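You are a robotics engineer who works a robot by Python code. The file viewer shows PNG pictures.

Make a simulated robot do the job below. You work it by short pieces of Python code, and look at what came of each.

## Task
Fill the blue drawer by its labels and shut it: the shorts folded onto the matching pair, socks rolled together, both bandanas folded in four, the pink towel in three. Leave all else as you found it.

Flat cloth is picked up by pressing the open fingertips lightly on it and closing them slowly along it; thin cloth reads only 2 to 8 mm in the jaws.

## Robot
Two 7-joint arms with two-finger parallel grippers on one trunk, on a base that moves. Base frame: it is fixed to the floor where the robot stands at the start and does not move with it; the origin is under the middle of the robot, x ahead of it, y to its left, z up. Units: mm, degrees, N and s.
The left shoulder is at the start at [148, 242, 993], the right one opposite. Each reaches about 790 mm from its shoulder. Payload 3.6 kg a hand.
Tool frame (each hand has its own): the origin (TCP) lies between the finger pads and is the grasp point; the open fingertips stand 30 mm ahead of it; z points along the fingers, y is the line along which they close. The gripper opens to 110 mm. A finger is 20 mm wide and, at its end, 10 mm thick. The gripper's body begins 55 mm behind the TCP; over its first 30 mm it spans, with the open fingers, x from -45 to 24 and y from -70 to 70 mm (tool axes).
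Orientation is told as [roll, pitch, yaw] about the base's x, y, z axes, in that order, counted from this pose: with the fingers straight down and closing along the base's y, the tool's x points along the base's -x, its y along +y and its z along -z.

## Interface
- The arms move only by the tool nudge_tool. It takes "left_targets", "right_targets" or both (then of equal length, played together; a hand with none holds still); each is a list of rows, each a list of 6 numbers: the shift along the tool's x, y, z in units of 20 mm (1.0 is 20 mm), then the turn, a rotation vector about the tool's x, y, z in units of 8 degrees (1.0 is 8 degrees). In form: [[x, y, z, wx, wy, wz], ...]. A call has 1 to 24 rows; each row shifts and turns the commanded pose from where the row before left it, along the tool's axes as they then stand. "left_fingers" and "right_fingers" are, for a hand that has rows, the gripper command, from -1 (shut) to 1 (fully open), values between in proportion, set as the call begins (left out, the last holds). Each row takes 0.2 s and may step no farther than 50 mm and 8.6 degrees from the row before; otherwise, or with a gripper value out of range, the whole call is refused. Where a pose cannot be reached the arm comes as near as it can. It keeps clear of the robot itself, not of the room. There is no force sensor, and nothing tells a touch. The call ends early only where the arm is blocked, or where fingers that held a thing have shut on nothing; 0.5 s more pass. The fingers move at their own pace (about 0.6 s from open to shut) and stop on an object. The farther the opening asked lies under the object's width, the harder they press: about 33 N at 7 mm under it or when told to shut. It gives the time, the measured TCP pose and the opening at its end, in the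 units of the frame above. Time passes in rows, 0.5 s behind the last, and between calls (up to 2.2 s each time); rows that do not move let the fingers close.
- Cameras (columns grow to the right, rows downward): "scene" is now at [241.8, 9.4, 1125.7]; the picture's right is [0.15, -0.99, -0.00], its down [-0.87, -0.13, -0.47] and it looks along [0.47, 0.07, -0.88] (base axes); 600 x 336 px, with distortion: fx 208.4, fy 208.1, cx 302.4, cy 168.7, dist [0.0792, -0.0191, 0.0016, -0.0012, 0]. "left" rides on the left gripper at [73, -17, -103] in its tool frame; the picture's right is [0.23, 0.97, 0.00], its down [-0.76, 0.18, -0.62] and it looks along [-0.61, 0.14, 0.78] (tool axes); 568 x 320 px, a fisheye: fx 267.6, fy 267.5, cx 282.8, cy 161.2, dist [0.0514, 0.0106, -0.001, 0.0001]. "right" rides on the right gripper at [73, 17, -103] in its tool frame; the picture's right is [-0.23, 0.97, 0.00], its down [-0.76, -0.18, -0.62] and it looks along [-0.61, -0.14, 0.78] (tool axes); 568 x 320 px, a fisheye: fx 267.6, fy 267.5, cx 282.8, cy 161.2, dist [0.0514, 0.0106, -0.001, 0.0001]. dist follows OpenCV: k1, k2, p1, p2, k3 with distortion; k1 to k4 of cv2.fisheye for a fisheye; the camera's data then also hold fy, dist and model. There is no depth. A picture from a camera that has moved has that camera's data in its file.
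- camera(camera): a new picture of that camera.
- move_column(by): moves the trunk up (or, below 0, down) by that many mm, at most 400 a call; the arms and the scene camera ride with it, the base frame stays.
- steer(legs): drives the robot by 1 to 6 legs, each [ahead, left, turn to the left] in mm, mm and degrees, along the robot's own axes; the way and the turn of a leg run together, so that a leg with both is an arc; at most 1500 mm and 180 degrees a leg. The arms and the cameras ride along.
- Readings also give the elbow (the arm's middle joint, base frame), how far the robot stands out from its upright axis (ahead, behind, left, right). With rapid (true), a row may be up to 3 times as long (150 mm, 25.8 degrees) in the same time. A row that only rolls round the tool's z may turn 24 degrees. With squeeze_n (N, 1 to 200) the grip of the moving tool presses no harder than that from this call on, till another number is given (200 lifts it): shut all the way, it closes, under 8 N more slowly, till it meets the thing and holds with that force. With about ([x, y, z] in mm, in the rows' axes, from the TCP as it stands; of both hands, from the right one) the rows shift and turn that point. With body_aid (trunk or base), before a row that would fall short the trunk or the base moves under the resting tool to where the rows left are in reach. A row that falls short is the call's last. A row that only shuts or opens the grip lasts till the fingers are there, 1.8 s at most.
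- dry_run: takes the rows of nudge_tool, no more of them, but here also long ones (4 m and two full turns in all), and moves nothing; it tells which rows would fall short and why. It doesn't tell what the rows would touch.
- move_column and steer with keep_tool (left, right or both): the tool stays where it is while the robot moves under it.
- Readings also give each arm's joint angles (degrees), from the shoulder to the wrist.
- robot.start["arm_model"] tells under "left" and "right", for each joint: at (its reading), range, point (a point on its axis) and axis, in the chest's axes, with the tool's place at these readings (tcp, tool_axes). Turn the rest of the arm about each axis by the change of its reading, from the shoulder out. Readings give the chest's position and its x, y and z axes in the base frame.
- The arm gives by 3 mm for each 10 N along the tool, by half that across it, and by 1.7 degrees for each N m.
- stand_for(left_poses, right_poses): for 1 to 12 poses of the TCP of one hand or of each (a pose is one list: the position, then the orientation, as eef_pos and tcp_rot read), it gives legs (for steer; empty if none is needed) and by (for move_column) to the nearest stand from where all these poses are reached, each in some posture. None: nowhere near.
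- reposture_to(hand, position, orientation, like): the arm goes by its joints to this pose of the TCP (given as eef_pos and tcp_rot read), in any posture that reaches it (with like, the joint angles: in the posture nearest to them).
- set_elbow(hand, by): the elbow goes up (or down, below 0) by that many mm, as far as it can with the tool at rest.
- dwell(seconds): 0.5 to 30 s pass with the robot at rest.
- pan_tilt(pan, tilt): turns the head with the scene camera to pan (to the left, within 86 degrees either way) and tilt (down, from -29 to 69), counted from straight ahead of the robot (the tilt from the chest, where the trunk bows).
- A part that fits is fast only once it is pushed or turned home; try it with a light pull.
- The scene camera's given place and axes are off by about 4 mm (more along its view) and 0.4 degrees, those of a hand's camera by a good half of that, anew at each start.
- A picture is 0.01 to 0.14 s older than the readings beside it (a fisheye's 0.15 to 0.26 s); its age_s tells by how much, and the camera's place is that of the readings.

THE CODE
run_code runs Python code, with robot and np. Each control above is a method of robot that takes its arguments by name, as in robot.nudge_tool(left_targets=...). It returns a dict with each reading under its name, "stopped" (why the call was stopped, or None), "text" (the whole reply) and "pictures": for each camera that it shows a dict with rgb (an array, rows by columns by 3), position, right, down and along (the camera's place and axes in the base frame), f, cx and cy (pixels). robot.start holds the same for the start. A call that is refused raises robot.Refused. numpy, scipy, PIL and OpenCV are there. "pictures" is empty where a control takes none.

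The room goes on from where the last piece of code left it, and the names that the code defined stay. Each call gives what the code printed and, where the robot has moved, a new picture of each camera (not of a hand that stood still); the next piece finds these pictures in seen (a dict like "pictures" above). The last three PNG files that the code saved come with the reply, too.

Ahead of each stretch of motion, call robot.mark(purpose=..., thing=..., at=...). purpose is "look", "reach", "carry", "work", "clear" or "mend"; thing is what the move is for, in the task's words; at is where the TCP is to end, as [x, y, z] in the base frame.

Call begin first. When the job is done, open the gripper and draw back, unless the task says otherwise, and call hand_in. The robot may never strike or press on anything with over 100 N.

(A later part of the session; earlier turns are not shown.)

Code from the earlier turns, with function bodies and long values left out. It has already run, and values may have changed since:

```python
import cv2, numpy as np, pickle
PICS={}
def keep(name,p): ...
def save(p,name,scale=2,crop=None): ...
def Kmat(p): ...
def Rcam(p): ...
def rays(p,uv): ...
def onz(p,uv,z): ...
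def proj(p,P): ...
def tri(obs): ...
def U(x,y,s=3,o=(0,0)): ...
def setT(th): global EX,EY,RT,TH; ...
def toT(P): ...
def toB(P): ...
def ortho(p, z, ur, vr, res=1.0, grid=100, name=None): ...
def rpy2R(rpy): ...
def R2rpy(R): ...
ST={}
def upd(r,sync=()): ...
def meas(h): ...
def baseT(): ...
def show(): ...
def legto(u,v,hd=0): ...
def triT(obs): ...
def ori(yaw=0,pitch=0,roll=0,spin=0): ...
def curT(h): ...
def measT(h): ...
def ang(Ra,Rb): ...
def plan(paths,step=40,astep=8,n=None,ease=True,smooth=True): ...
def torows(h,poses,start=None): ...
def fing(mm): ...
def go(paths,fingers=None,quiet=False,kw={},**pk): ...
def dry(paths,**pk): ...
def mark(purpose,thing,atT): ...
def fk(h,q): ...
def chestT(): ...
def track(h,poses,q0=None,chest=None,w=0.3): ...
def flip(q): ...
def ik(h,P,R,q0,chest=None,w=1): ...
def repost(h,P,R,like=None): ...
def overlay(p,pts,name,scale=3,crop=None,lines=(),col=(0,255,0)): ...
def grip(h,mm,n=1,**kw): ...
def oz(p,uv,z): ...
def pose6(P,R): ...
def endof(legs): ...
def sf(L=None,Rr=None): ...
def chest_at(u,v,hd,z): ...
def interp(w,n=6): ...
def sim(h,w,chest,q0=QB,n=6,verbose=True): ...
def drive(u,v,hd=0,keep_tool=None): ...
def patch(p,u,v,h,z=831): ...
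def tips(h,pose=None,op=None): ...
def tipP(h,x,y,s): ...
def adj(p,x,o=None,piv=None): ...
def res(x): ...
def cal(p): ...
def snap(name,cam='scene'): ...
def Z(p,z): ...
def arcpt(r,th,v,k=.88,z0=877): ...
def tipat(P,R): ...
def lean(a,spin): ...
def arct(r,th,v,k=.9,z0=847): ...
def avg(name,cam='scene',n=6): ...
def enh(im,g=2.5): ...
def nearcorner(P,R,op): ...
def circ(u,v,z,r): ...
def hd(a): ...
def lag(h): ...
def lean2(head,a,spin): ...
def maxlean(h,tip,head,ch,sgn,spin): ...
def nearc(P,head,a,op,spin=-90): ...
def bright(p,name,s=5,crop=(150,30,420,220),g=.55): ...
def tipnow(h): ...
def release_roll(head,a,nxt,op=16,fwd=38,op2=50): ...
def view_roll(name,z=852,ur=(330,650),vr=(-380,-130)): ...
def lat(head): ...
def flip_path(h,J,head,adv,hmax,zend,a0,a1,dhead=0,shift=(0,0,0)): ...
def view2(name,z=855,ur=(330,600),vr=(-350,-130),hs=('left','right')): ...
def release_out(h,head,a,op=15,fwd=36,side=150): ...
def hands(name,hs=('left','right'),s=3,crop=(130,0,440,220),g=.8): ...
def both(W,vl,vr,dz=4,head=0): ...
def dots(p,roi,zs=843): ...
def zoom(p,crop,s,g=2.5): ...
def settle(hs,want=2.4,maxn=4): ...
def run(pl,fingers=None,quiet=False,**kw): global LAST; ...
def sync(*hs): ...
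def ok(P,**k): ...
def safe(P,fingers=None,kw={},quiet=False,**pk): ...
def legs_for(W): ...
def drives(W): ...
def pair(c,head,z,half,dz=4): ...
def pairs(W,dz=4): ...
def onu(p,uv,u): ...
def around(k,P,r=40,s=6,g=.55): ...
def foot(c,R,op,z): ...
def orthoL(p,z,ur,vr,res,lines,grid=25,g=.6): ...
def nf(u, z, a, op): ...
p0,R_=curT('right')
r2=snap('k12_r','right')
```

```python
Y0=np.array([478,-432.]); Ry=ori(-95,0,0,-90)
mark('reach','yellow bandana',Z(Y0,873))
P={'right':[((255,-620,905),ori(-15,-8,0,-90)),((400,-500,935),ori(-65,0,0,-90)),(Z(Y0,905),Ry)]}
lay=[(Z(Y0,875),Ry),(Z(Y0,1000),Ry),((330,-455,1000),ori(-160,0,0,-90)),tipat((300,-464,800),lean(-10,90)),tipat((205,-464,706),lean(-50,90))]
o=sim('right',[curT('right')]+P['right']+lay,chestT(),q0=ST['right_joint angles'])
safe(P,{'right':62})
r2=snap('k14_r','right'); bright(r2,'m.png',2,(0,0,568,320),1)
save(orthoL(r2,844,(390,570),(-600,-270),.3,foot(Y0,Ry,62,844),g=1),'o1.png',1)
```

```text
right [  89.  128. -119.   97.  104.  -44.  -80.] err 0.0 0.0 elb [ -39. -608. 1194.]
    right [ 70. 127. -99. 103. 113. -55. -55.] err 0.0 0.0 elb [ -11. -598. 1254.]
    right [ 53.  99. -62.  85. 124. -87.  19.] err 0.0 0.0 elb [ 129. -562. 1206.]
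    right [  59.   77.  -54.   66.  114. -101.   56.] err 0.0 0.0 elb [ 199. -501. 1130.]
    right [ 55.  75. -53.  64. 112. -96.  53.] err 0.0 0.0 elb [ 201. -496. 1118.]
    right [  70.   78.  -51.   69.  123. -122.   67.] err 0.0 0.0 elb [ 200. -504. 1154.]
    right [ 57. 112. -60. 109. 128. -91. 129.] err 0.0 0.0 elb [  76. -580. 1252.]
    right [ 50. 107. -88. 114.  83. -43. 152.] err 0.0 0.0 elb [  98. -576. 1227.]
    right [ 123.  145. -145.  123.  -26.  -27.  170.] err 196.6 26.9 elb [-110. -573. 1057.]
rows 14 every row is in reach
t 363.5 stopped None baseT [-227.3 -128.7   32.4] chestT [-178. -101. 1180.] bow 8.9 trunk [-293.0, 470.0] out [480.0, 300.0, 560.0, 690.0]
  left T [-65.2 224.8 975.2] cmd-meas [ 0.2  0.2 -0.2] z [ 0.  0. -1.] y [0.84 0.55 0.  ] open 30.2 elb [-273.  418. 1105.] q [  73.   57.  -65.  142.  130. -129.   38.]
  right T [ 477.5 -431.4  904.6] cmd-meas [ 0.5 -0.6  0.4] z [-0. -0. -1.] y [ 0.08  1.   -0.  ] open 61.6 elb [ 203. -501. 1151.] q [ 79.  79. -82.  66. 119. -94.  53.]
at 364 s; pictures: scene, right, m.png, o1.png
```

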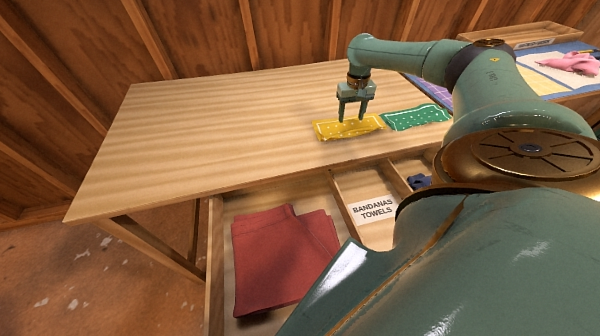

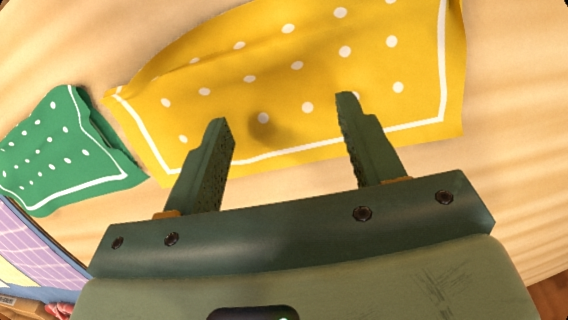

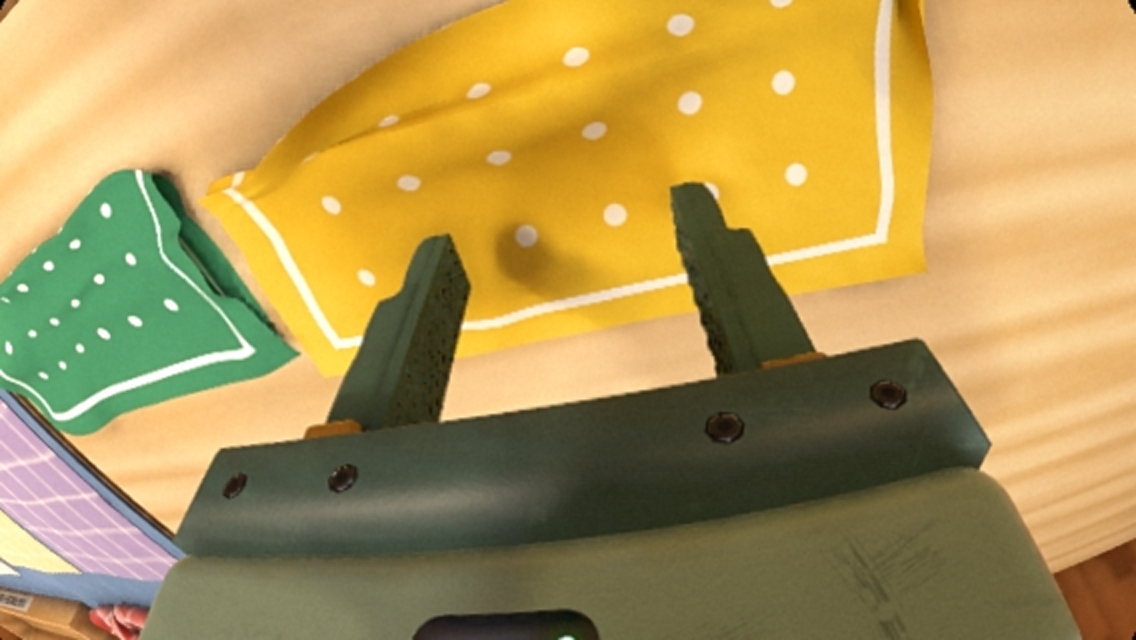

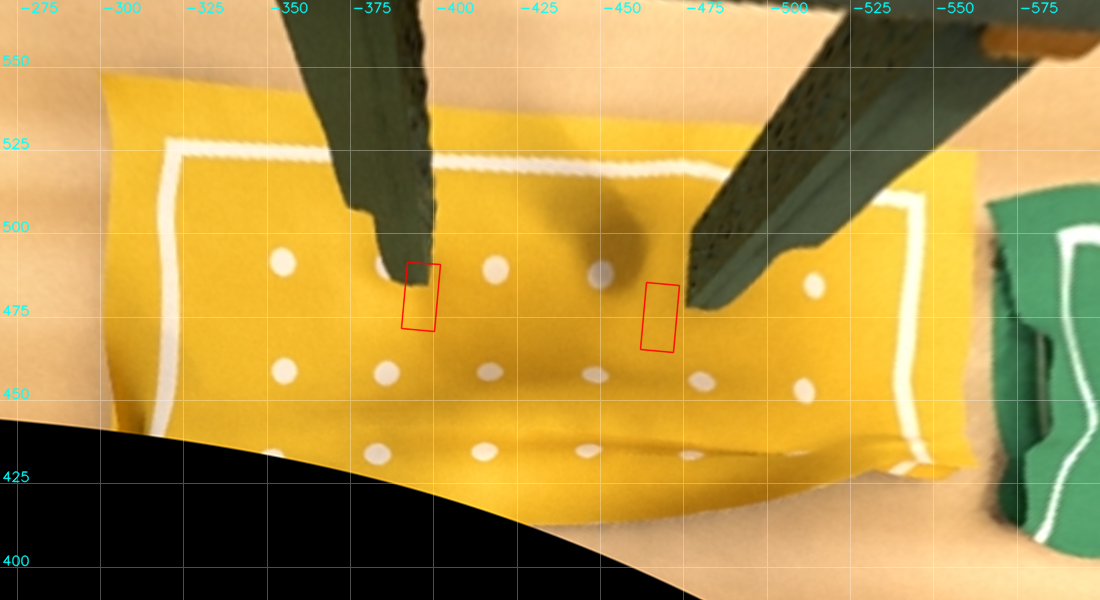

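```python
Y0=np.array([476,-433.5]); Ry=ori(-94,0,0,-90)
lay=[(Z(Y0,875),Ry),(Z(Y0,1000),Ry),((330,-400,1000),ori(-20,0,0,-90)),tipat((300,-389,800),lean(-10,-90)),tipat((205,-389,706),lean(-50,-90))]
o=sim('right',lay,chestT(),q0=ST['right_joint angles'])
safe({'right':[(Z(Y0,873.5),Ry)]},step=15,quiet=True)
settle(('right',),want=2.4)
r2=snap('k15_r','right'); bright(r2,'m.png',2,(0,0,568,320),1)
```

```text
right [ 66.  77. -70.  65. 116. -91.  50.] err 0.0 0.0 elb [ 202. -498. 1133.]
    right [  79.   80.  -63.   69.  124. -118.   65.] err 0.0 0.0 elb [ 198. -508. 1163.]
    right [  73.  104.  -67.  114.  127. -103.    6.] err 0.0 0.0 elb [ 101. -576. 1209.]
    right [ 62. 100. -92. 121.  78. -58.  -9.] err 0.0 0.0 elb [ 118. -569. 1192.]
    right [  28.   75. -110.  120.   -8.  -99.   87.] err 0.0 0.0 elb [ 148. -530. 1074.]
rows 4 every row is in reach
lag {'right': 1.2} z {'right': 874.7}
lag {'right': 2.3} z {'right': 874.6}
at 365 s; pictures: scene, right, m.png
```

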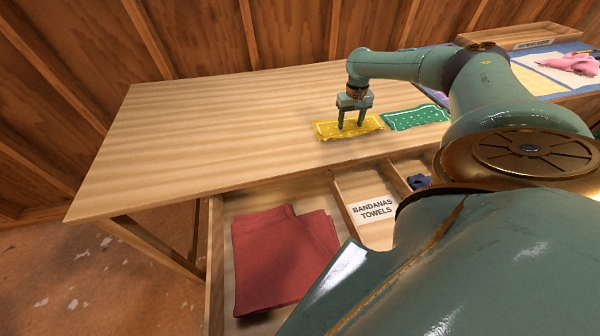

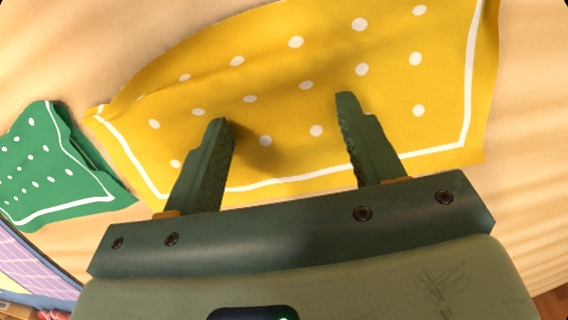

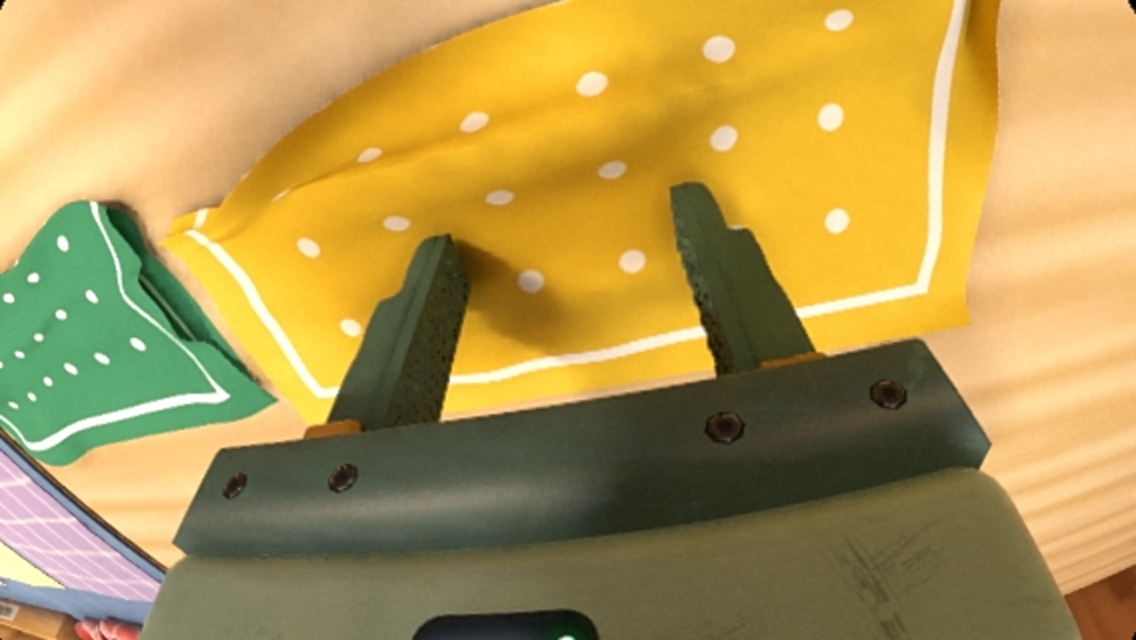

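```python
mark('work','yellow bandana',Z(Y0,874))
grip('right',0,squeeze_n=15)
r2=snap('k16_r','right'); bright(r2,'m.png',2,(0,0,568,320),1)
p=avg('k16',n=3); bright(p,'m2.png',8,(300,80,420,160),1)
```

```text
t 369.1 stopped None baseT [-227.3 -128.7   32.4] chestT [-178. -101. 1180.] bow 8.8 trunk [-293.0, 470.0] out [480.0, 300.0, 560.0, 690.0]
  left T [-66.  224.9 975.5] cmd-meas [ 1.   0.1 -0.5] z [ 0.  0. -1.] y [0.84 0.55 0.  ] open 30.2 elb [-273.  418. 1105.] q [  73.   57.  -65.  142.  130. -129.   38.]
  right T [ 475.7 -433.1  874.4] cmd-meas [ 0.3 -0.4 -2.1] z [ 0.  0. -1.] y [0.07 1.   0.01] open 2.9 elb [ 205. -498. 1146.] q [ 78.  78. -86.  65. 119. -87.  48.]
at 369 s; pictures: scene, right, m.png, m2.png
```

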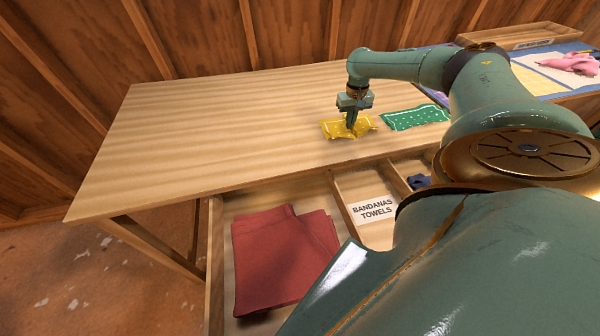

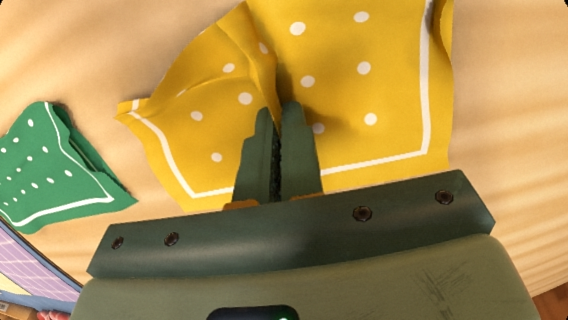

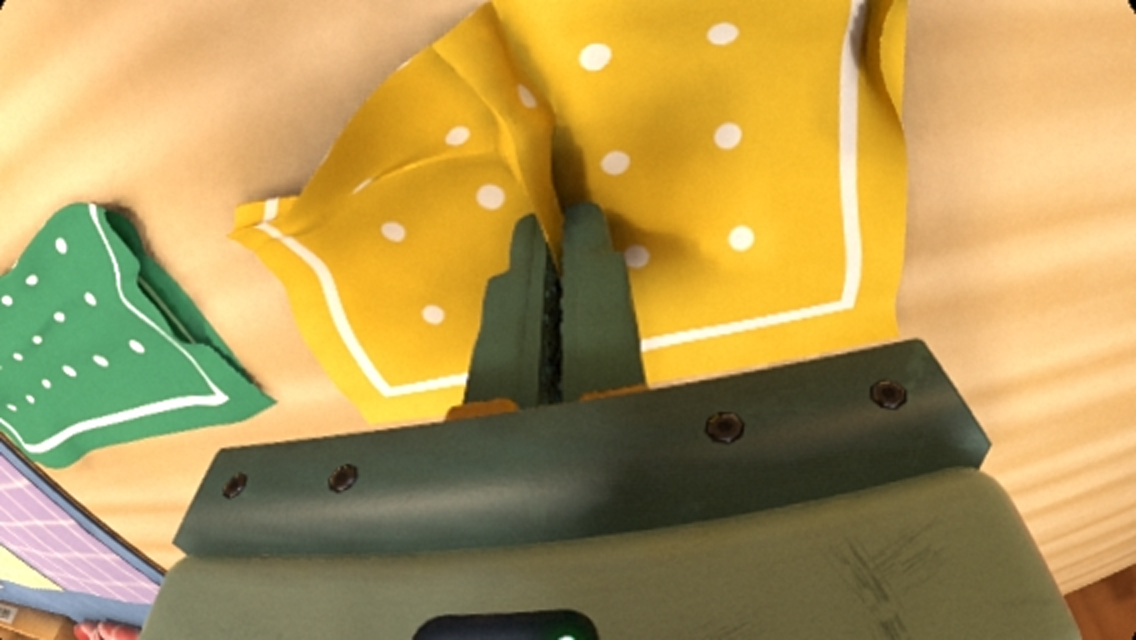

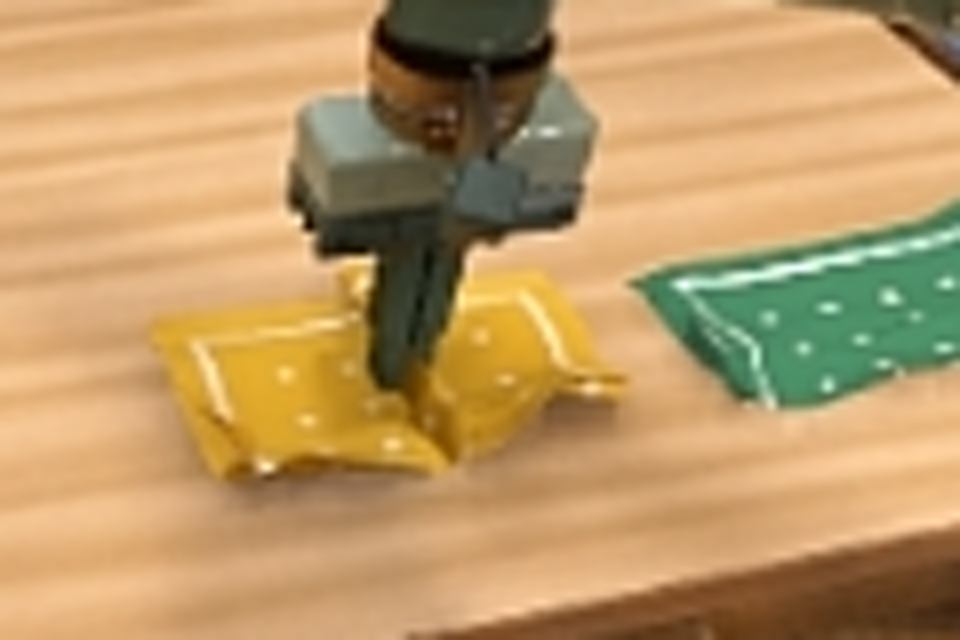

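```python
mark('carry','yellow bandana',(200,-389,730))
safe({'right':[(Z(Y0,930),Ry),(Z(Y0-[4,0],995),Ry)]},{'right':0},kw={'squeeze_n':25},step=20)
r2=snap('k17_r','right'); bright(r2,'m.png',2,(0,0,568,320),1)
p=avg('k17',n=3); bright(p,'m2.png',8,(300,50,420,160),1)
```

```text
rows 8 every row is in reach
t 371.1 stopped None baseT [-227.3 -128.7   32.4] chestT [-178. -101. 1180.] bow 8.9 trunk [-293.0, 470.0] out [480.0, 300.0, 560.0, 690.0]
  left T [-65.5 224.8 975.4] cmd-meas [ 0.5  0.2 -0.4] z [ 0.  0. -1.] y [0.84 0.55 0.  ] open 30.2 elb [-273.  418. 1105.] q [  73.   57.  -65.  142.  130. -129.   38.]
  right T [ 471.3 -433.   994.8] cmd-meas [ 0.7 -0.5  0.2] z [ 0. -0. -1.] y [ 0.07  1.   -0.  ] open 2.2 elb [ 193. -513. 1173.] q [  91.   82.  -79.   72.  125. -113.   63.]
at 371 s; pictures: scene, right, m.png, m2.png
```

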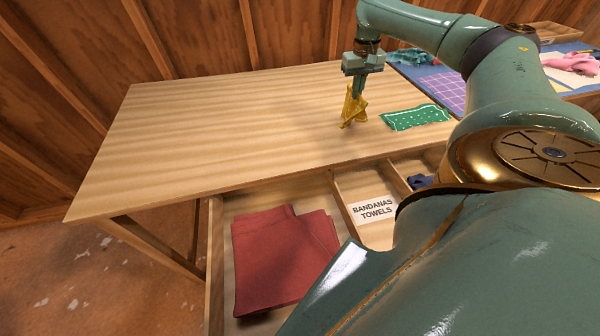

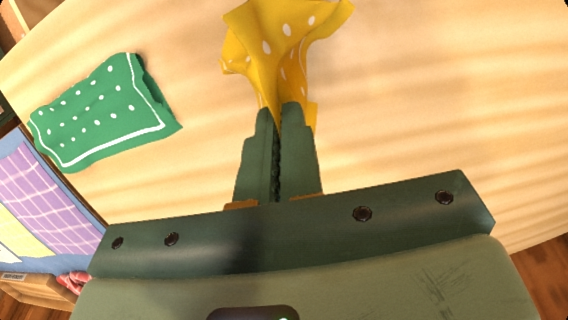

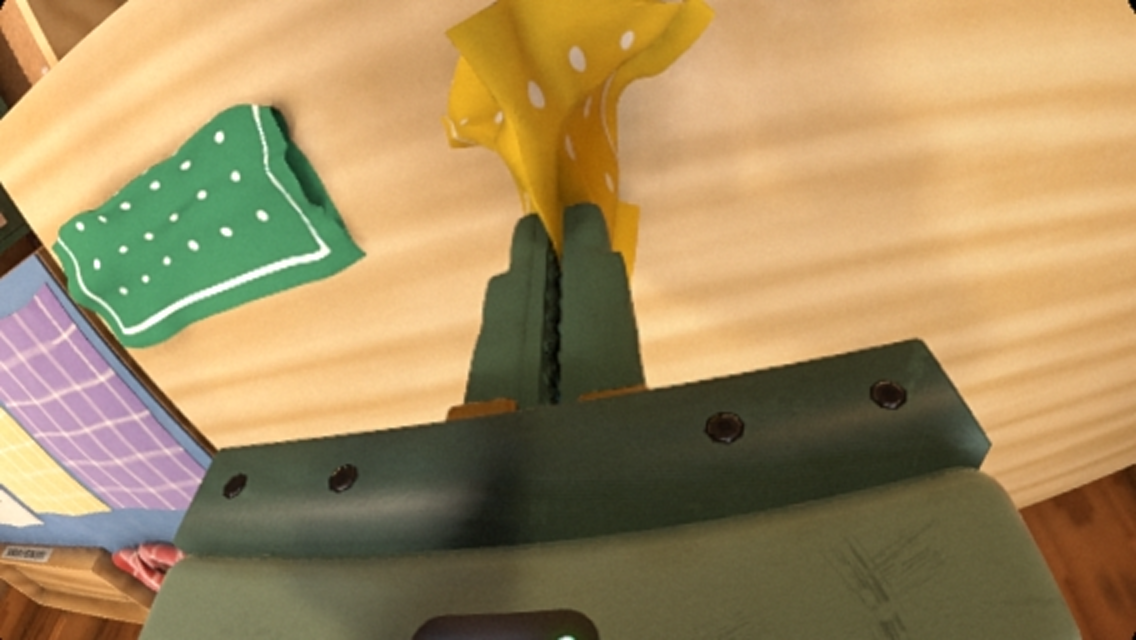

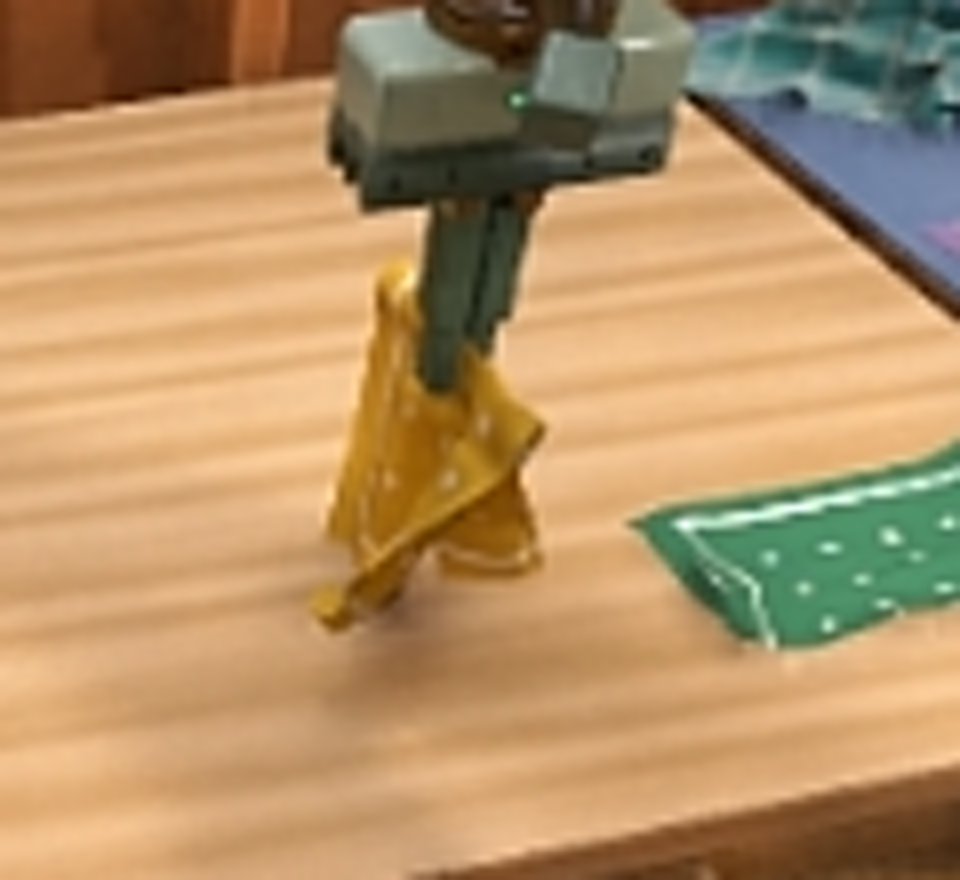

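```python
VY=-389
P={'right':[((340,-405,995),ori(-45,5,0,-90)),tipat((170,VY,925),lean(20,-90)),tipat((75,VY,845),lean(25,-90))]}
lay=[tipat((62,VY,800),lean(25,-90)),tipat((105,VY,772),lean(27,-90)),tipat((142,VY,735),lean(30,-90)),tipat((165,VY,710),lean(30,-90))]
o=sim('right',[curT('right')]+P['right']+lay,chestT(),q0=ST['right_joint angles'])
dry({'right':P['right']+lay},step=30,astep=6)
```

```text
right [  86.   82.  -73.   71.  125. -114.   63.] err 0.0 0.0 elb [ 194. -512. 1169.]
    right [  80.  102.  -73.  107.  132. -106.   27.] err 0.0 0.0 elb [ 109. -574. 1197.]
    right [  72.  113.  -81.  132.  134. -101.   -9.] err 0.0 0.0 elb [  60. -591. 1225.]
    right [ 59. 112. -97. 141. 109. -75. -13.] err 0.0 0.0 elb [  69. -586. 1232.]
    right [ 47. 105. -96. 137.  97. -62. -12.] err 0.0 0.0 elb [ 105. -574. 1217.]
    right [ 40.  98. -86. 125. 107. -65. -19.] err 0.0 0.0 elb [ 132. -561. 1189.]
    right [ 36.  89. -80. 110. 115. -70. -25.] err 0.0 0.0 elb [ 153. -546. 1148.]
    right [ 33.  83. -76. 102. 117. -72. -28.] err 0.0 0.0 elb [ 161. -536. 1122.]
rows 28 every row is in reach
at 371 s; pictures: scene
```

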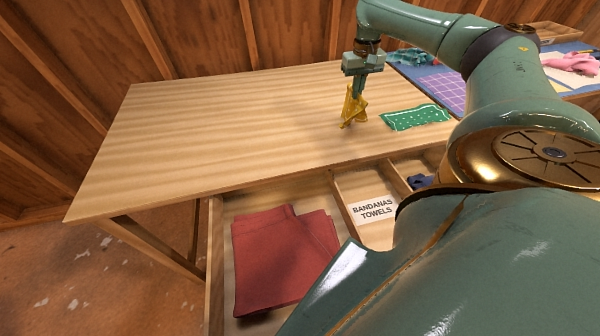

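```python
go(P,step=30,astep=6)
r2=snap('k18_r','right'); bright(r2,'m.png',2,(0,0,568,320),1)
save(orthoL(r2,700,(-80,330),(-600,-270),.5,[],g=1),'o1.png',1)
```

```text
t 376.4 stopped None baseT [-227.3 -128.7   32.4] chestT [-178. -101. 1179.] bow 8.9 trunk [-293.0, 470.0] out [380.0, 300.0, 560.0, 600.0]
  left T [-65.6 224.8 975.5] cmd-meas [ 0.6  0.2 -0.5] z [ 0.  0. -1.] y [0.84 0.55 0.  ] open 30.2 elb [-273.  418. 1105.] q [  74.   57.  -65.  142.  130. -129.   38.]
  right T [  86.5 -389.   871.5] cmd-meas [ 1.2 -0.   0.7] z [-0.42  0.   -0.91] y [-0.91 -0.    0.42] open 2.2 elb [  21. -604. 1174.] q [  93.  117. -121.  141.  113.  -95.   -7.]
at 377 s; pictures: scene, right, m.png, o1.png
```

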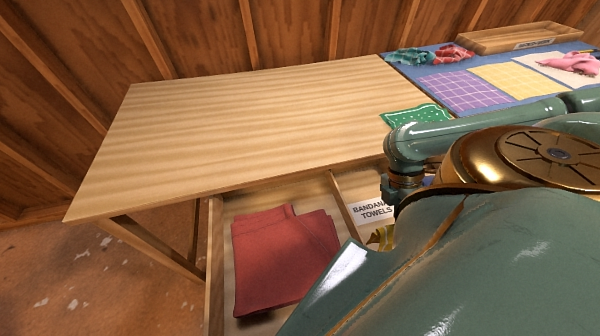

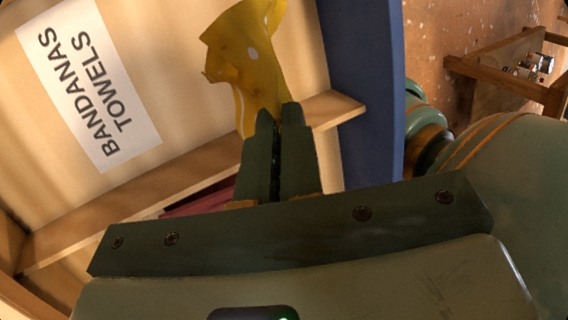

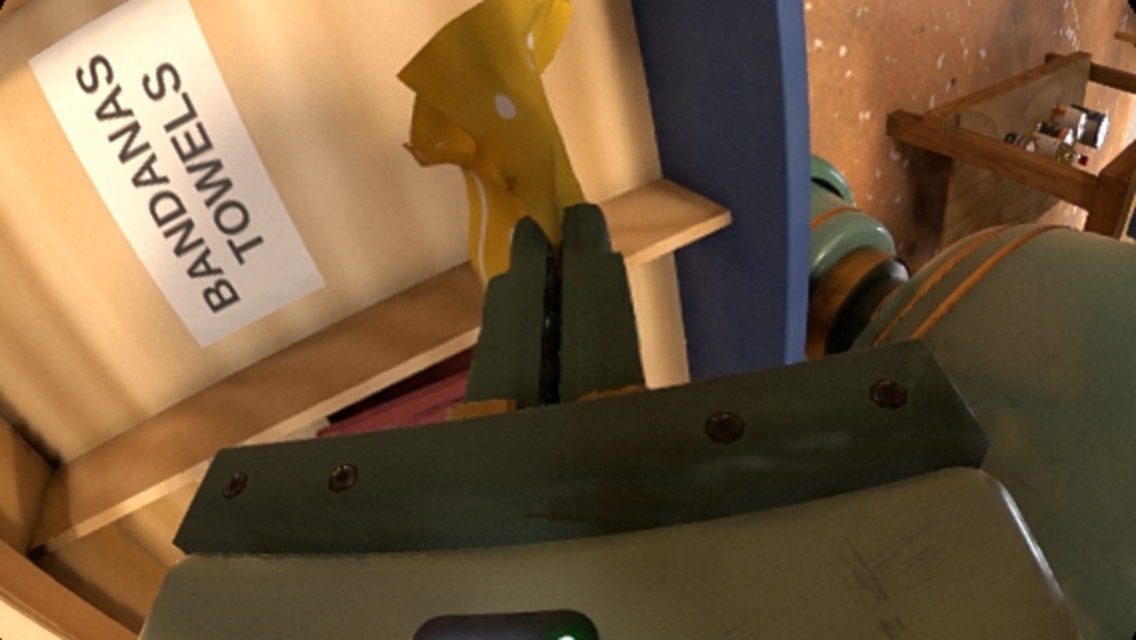

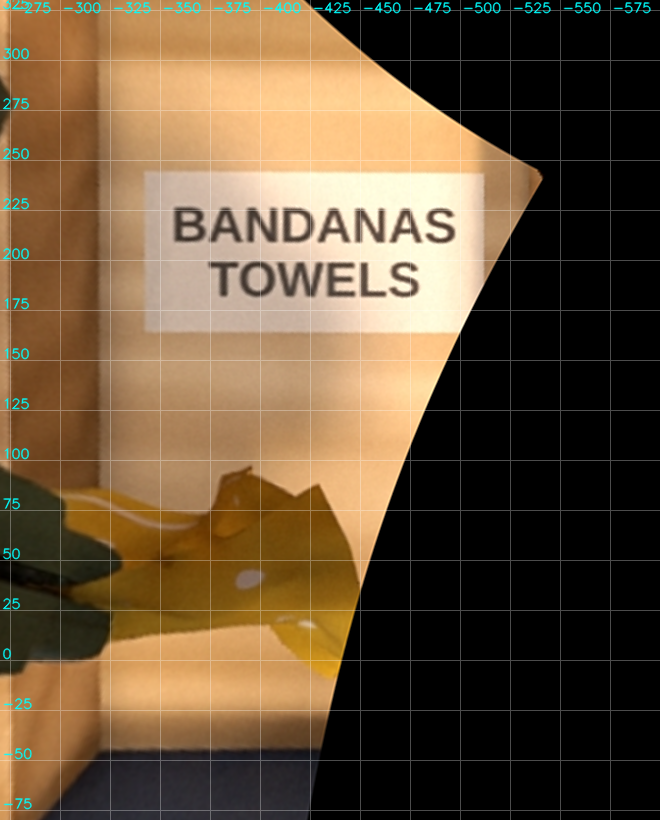

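```python
lay=[tipat((48,VY,812),lean(30,-90)),tipat((85,VY,790),lean(30,-90)),tipat((122,VY,766),lean(30,-90))]
safe({'right':lay},step=15,astep=6)
r2=snap('k19_r','right'); bright(r2,'m.png',2,(0,0,568,320),.8)
```

```text
rows 10 every row is in reach
t 379.0 stopped None baseT [-227.3 -128.7   32.4] chestT [-178. -101. 1180.] bow 8.9 trunk [-293.0, 470.0] out [380.0, 300.0, 560.0, 620.0]
  left T [-65.5 224.8 975.4] cmd-meas [ 0.5  0.2 -0.4] z [ 0.  0. -1.] y [0.84 0.55 0.  ] open 30.2 elb [-273.  418. 1105.] q [  73.   57.  -65.  142.  130. -129.   38.]
  right T [ 136.4 -388.7  791.6] cmd-meas [ 0.6 -0.3  0.4] z [-0.5   0.   -0.87] y [-0.87  0.    0.5 ] open 2.2 elb [ 128. -564. 1162.] q [  84.   96. -125.  119.  114.  -75.  -20.]
at 379 s; pictures: scene, right, m.png
```

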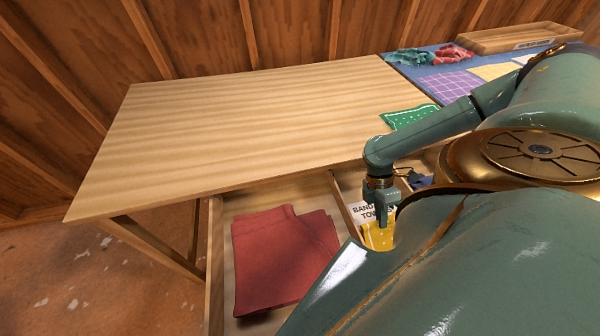

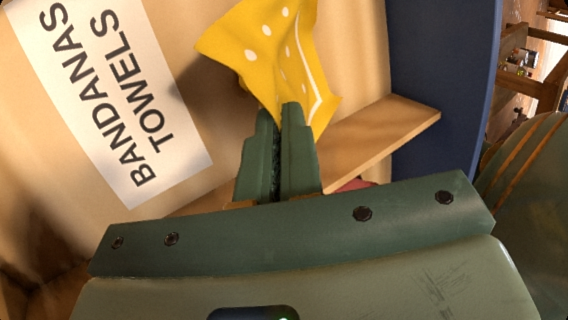

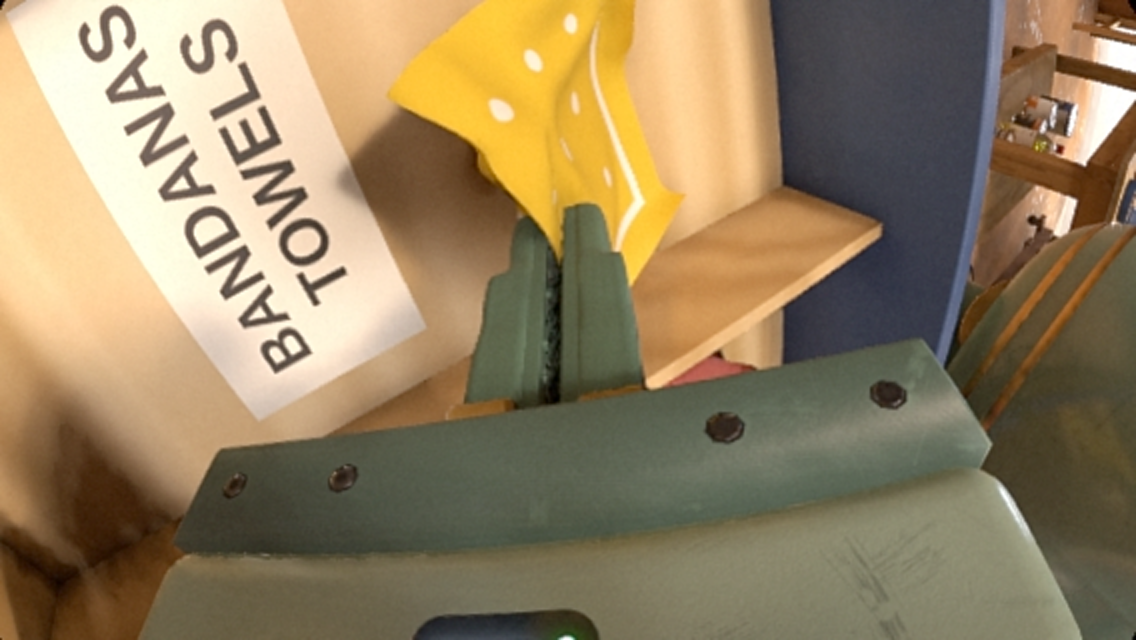

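```python
lay=[tipat((150,VY,742),lean(31,-90)),tipat((172,VY,713),lean(33,-90))]
safe({'right':lay},step=15,astep=6)
r2=snap('k20_r','right'); bright(r2,'m.png',2,(0,0,568,320),.8)
p=avg('k20',n=3); bright(p,'m2.png',8,(320,160,440,270),1)
```

```text
rows 6 every row is in reach
t 380.7 stopped None baseT [-227.3 -128.7   32.4] chestT [-178. -101. 1180.] bow 8.9 trunk [-293.0, 470.0] out [380.0, 300.0, 560.0, 610.0]
  left T [-65.6 224.8 975.4] cmd-meas [ 0.6  0.2 -0.4] z [ 0.  0. -1.] y [0.84 0.55 0.  ] open 30.2 elb [-273.  418. 1105.] q [  73.   57.  -65.  142.  130. -129.   38.]
  right T [ 187.4 -388.1  737.4] cmd-meas [ 1.  -0.9  0.8] z [-0.54  0.   -0.84] y [-0.84 -0.    0.54] open 2.2 elb [ 186. -517. 1136.] q [  79.   81. -126.   98.  125.  -69.  -34.]
at 381 s; pictures: scene, right, m.png, m2.png
```

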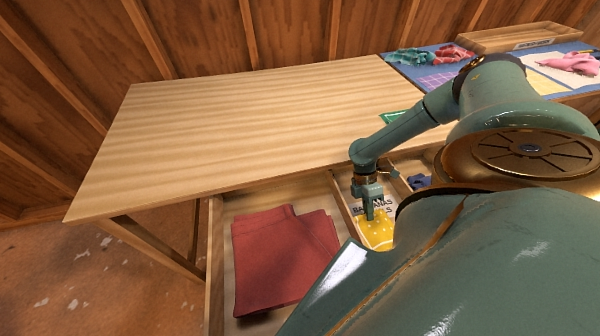

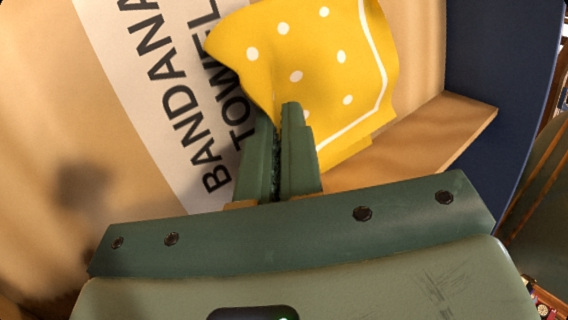

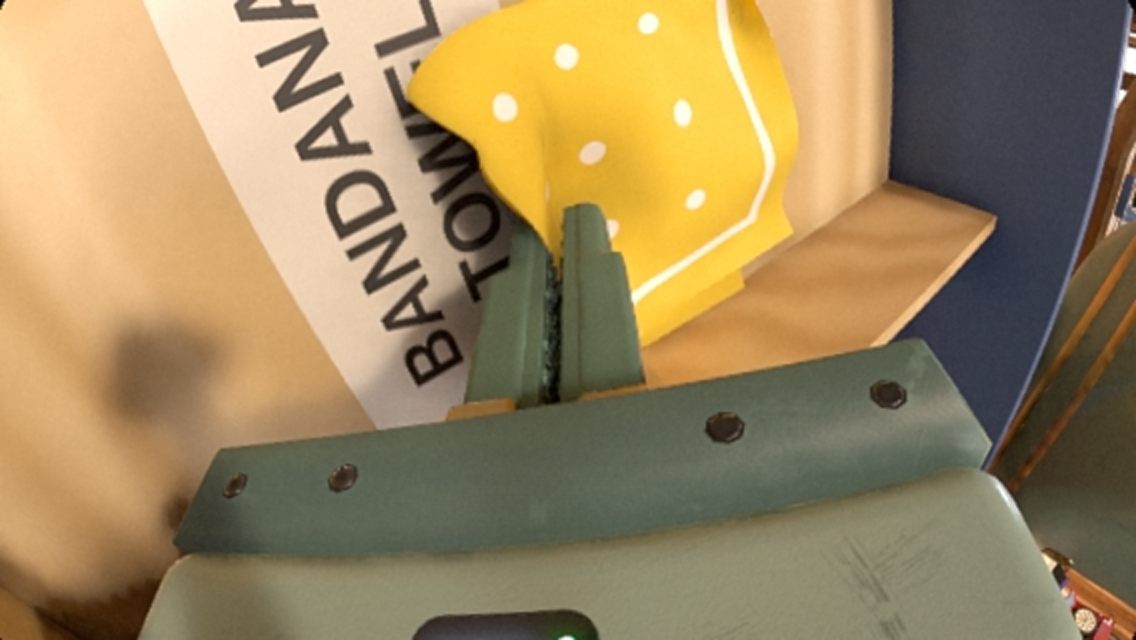

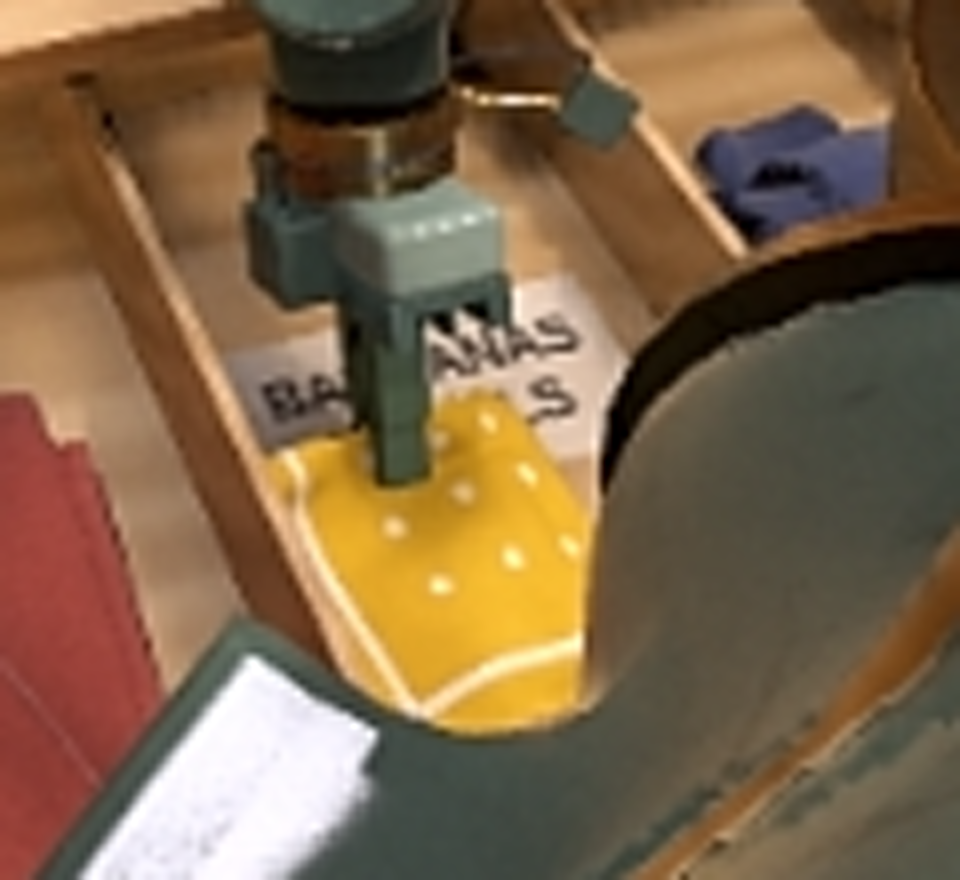

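```python
safe({'right':[tipat((179,VY-7,710),lean(35,-90))]},quiet=True)
mark('clear','yellow bandana',(215,-400,830))
grip('right',14,n=1,squeeze_n=200,quiet=True)
safe({'right':[tipat((200,VY-7,716),lean(32,-90)),tipat((213,VY-7,735),lean(22,-90)),tipat((205,VY-7,790),lean(10,-90))]},step=18)
r2=snap('k21_r','right'); bright(r2,'m.png',2,(0,0,568,320),.8)
save(orthoL(r2,705,(20,280),(-540,-290),.4,[],g=1),'o1.png',1)
p=avg('k21',n=3); bright(p,'m2.png',8,(320,160,440,270),1)
```

```text
rows 1 every row is in reach
rows 7 every row is in reach
t 383.7 stopped None baseT [-227.3 -128.7   32.4] chestT [-178. -101. 1180.] bow 8.9 trunk [-293.0, 470.0] out [380.0, 300.0, 560.0, 620.0]
  left T [-65.7 224.8 975.5] cmd-meas [ 0.7  0.2 -0.5] z [ 0.  0. -1.] y [0.84 0.55 0.  ] open 30.2 elb [-273.  418. 1105.] q [  73.   57.  -65.  142.  130. -129.   38.]
  right T [ 209.6 -395.9  819.9] cmd-meas [ 0.6 -0.1 -0.4] z [-0.17  0.   -0.99] y [-0.99 -0.    0.17] open 14.4 elb [  95. -581. 1175.] q [  86.  103. -116.  123.   99.  -73.  -17.]
at 384 s; pictures: scene, right, m.png, o1.png, m2.png
```

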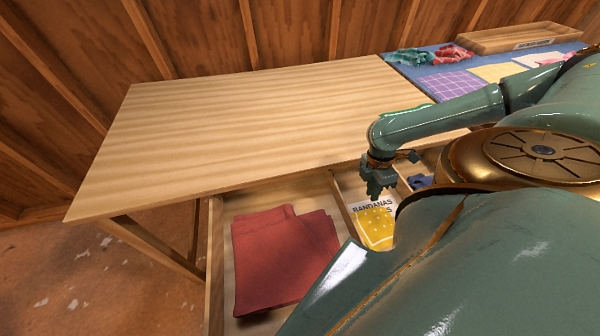

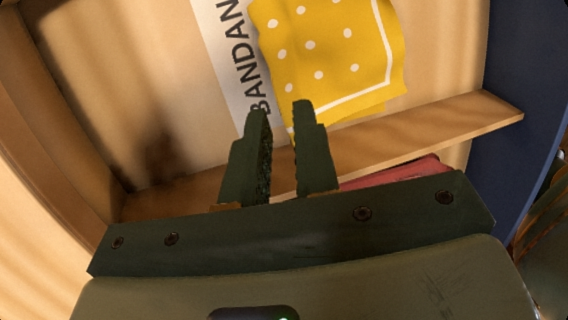

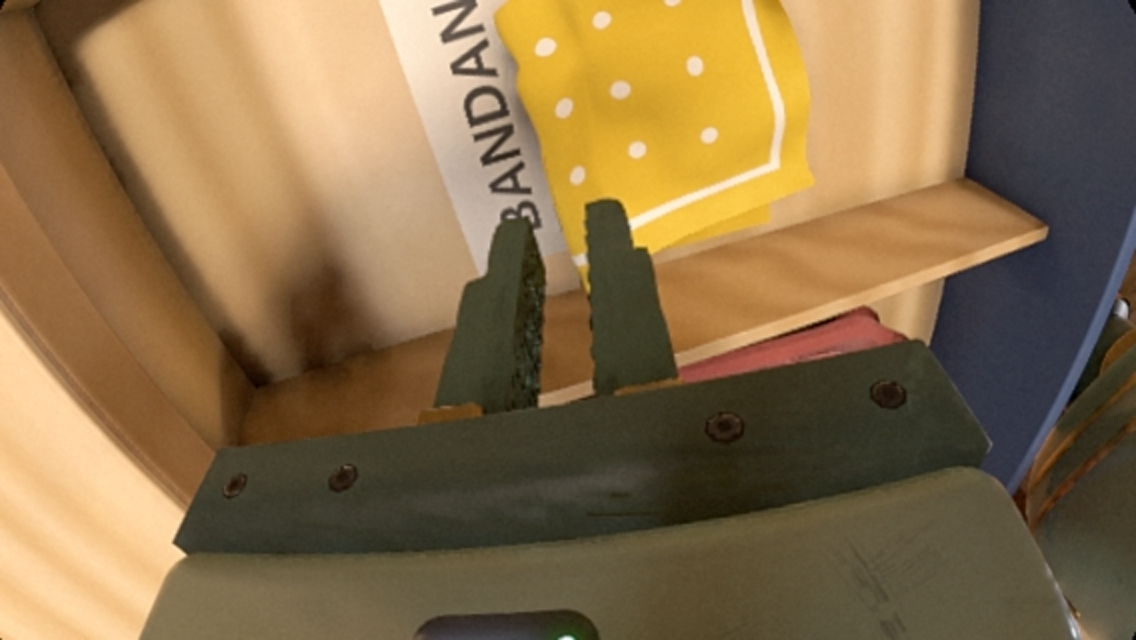

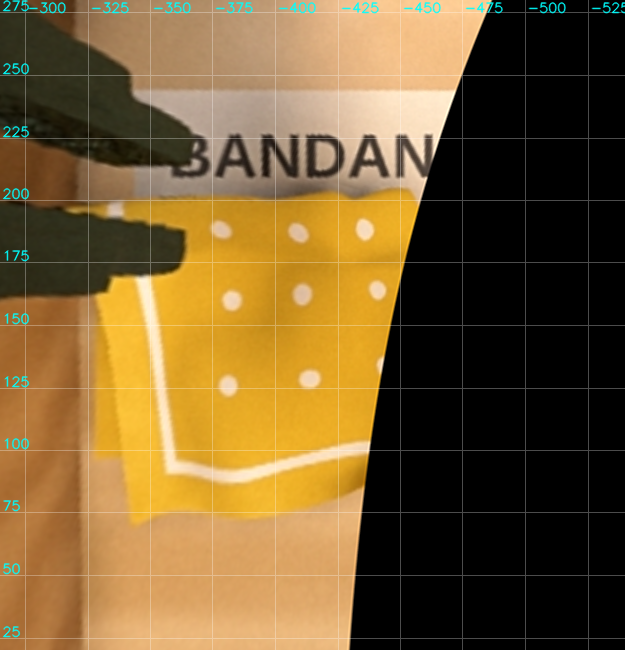

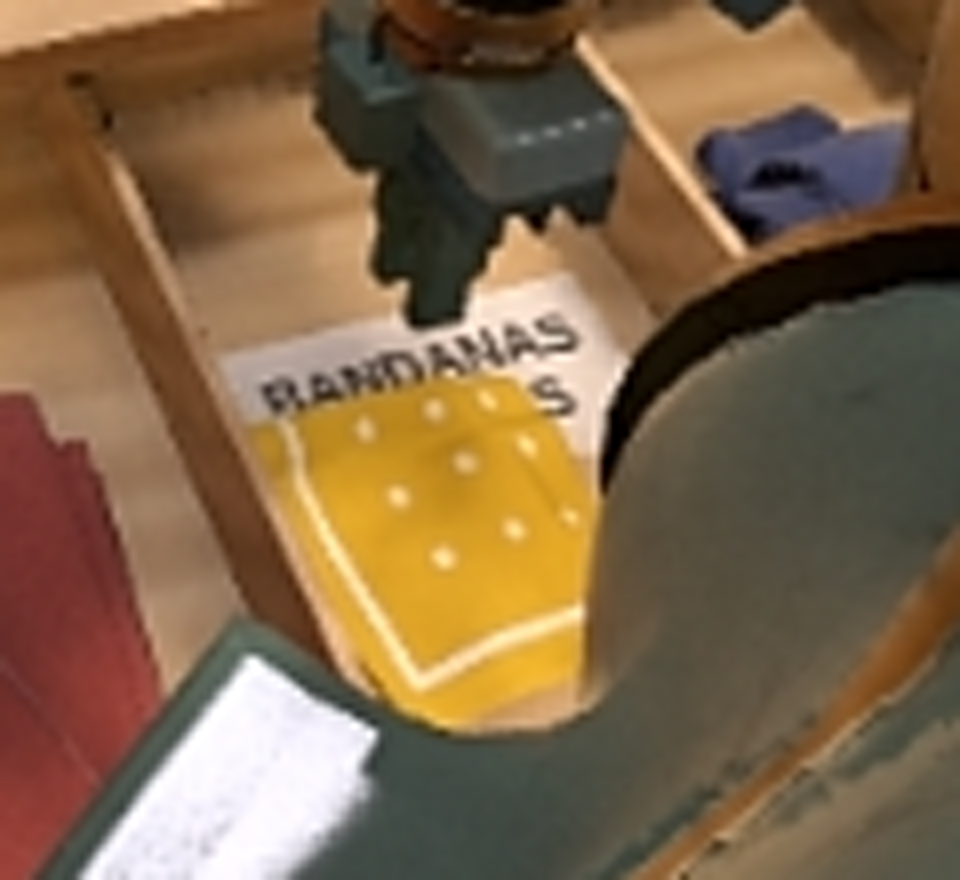

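```python
G0=np.array([460,-694.])
mark('reach','green bandana',Z(G0,873))
safe({'right':[((235,-385,900),ori(-10,0,0,-90)),((330,-340,945),ori(-45,0,0,-90))]},{'right':62},quiet=True)
drive(-232,-430,15)
upd(robot.pan_tilt(pan=-22,tilt=52),('left','right'))
p=avg('k22',n=5); save(p,'m.png',4,crop=(180,60,480,290))
save(np.concatenate([orthoL(p,844,(380,580),(-850,-300),.5,[],g=1),orthoL(p,705,(0,340),(-850,-300),.5,[],g=1)],0),'o1.png',1)
```

```text
rows 8 every row is in reach
t 388.5 stopped None baseT [-233.  -431.3   15.4] chestT [-176. -417. 1180.] bow 8.9 trunk [-293.0, 470.0] out [420.0, 310.0, 560.0, 620.0]
  left T [  29.  -139.1  975.1] cmd-meas [0. 0. 0.] z [ 0.  0. -1.] y [0.96 0.27 0.  ] open 30.2 elb [-112.  107. 1105.] q [  73.   57.  -65.  142.  130. -129.   38.]
  right T [ 237.1 -796.   945.3] cmd-meas [0. 0. 0.] z [ 0. -0. -1.] y [-0.47  0.88 -0.  ] open 61.6 elb [  -8. -946. 1179.] q [ 84.  95. -84. 117. 117. -98.  39.]
at 390 s; pictures: scene, right, left, m.png, o1.png
```

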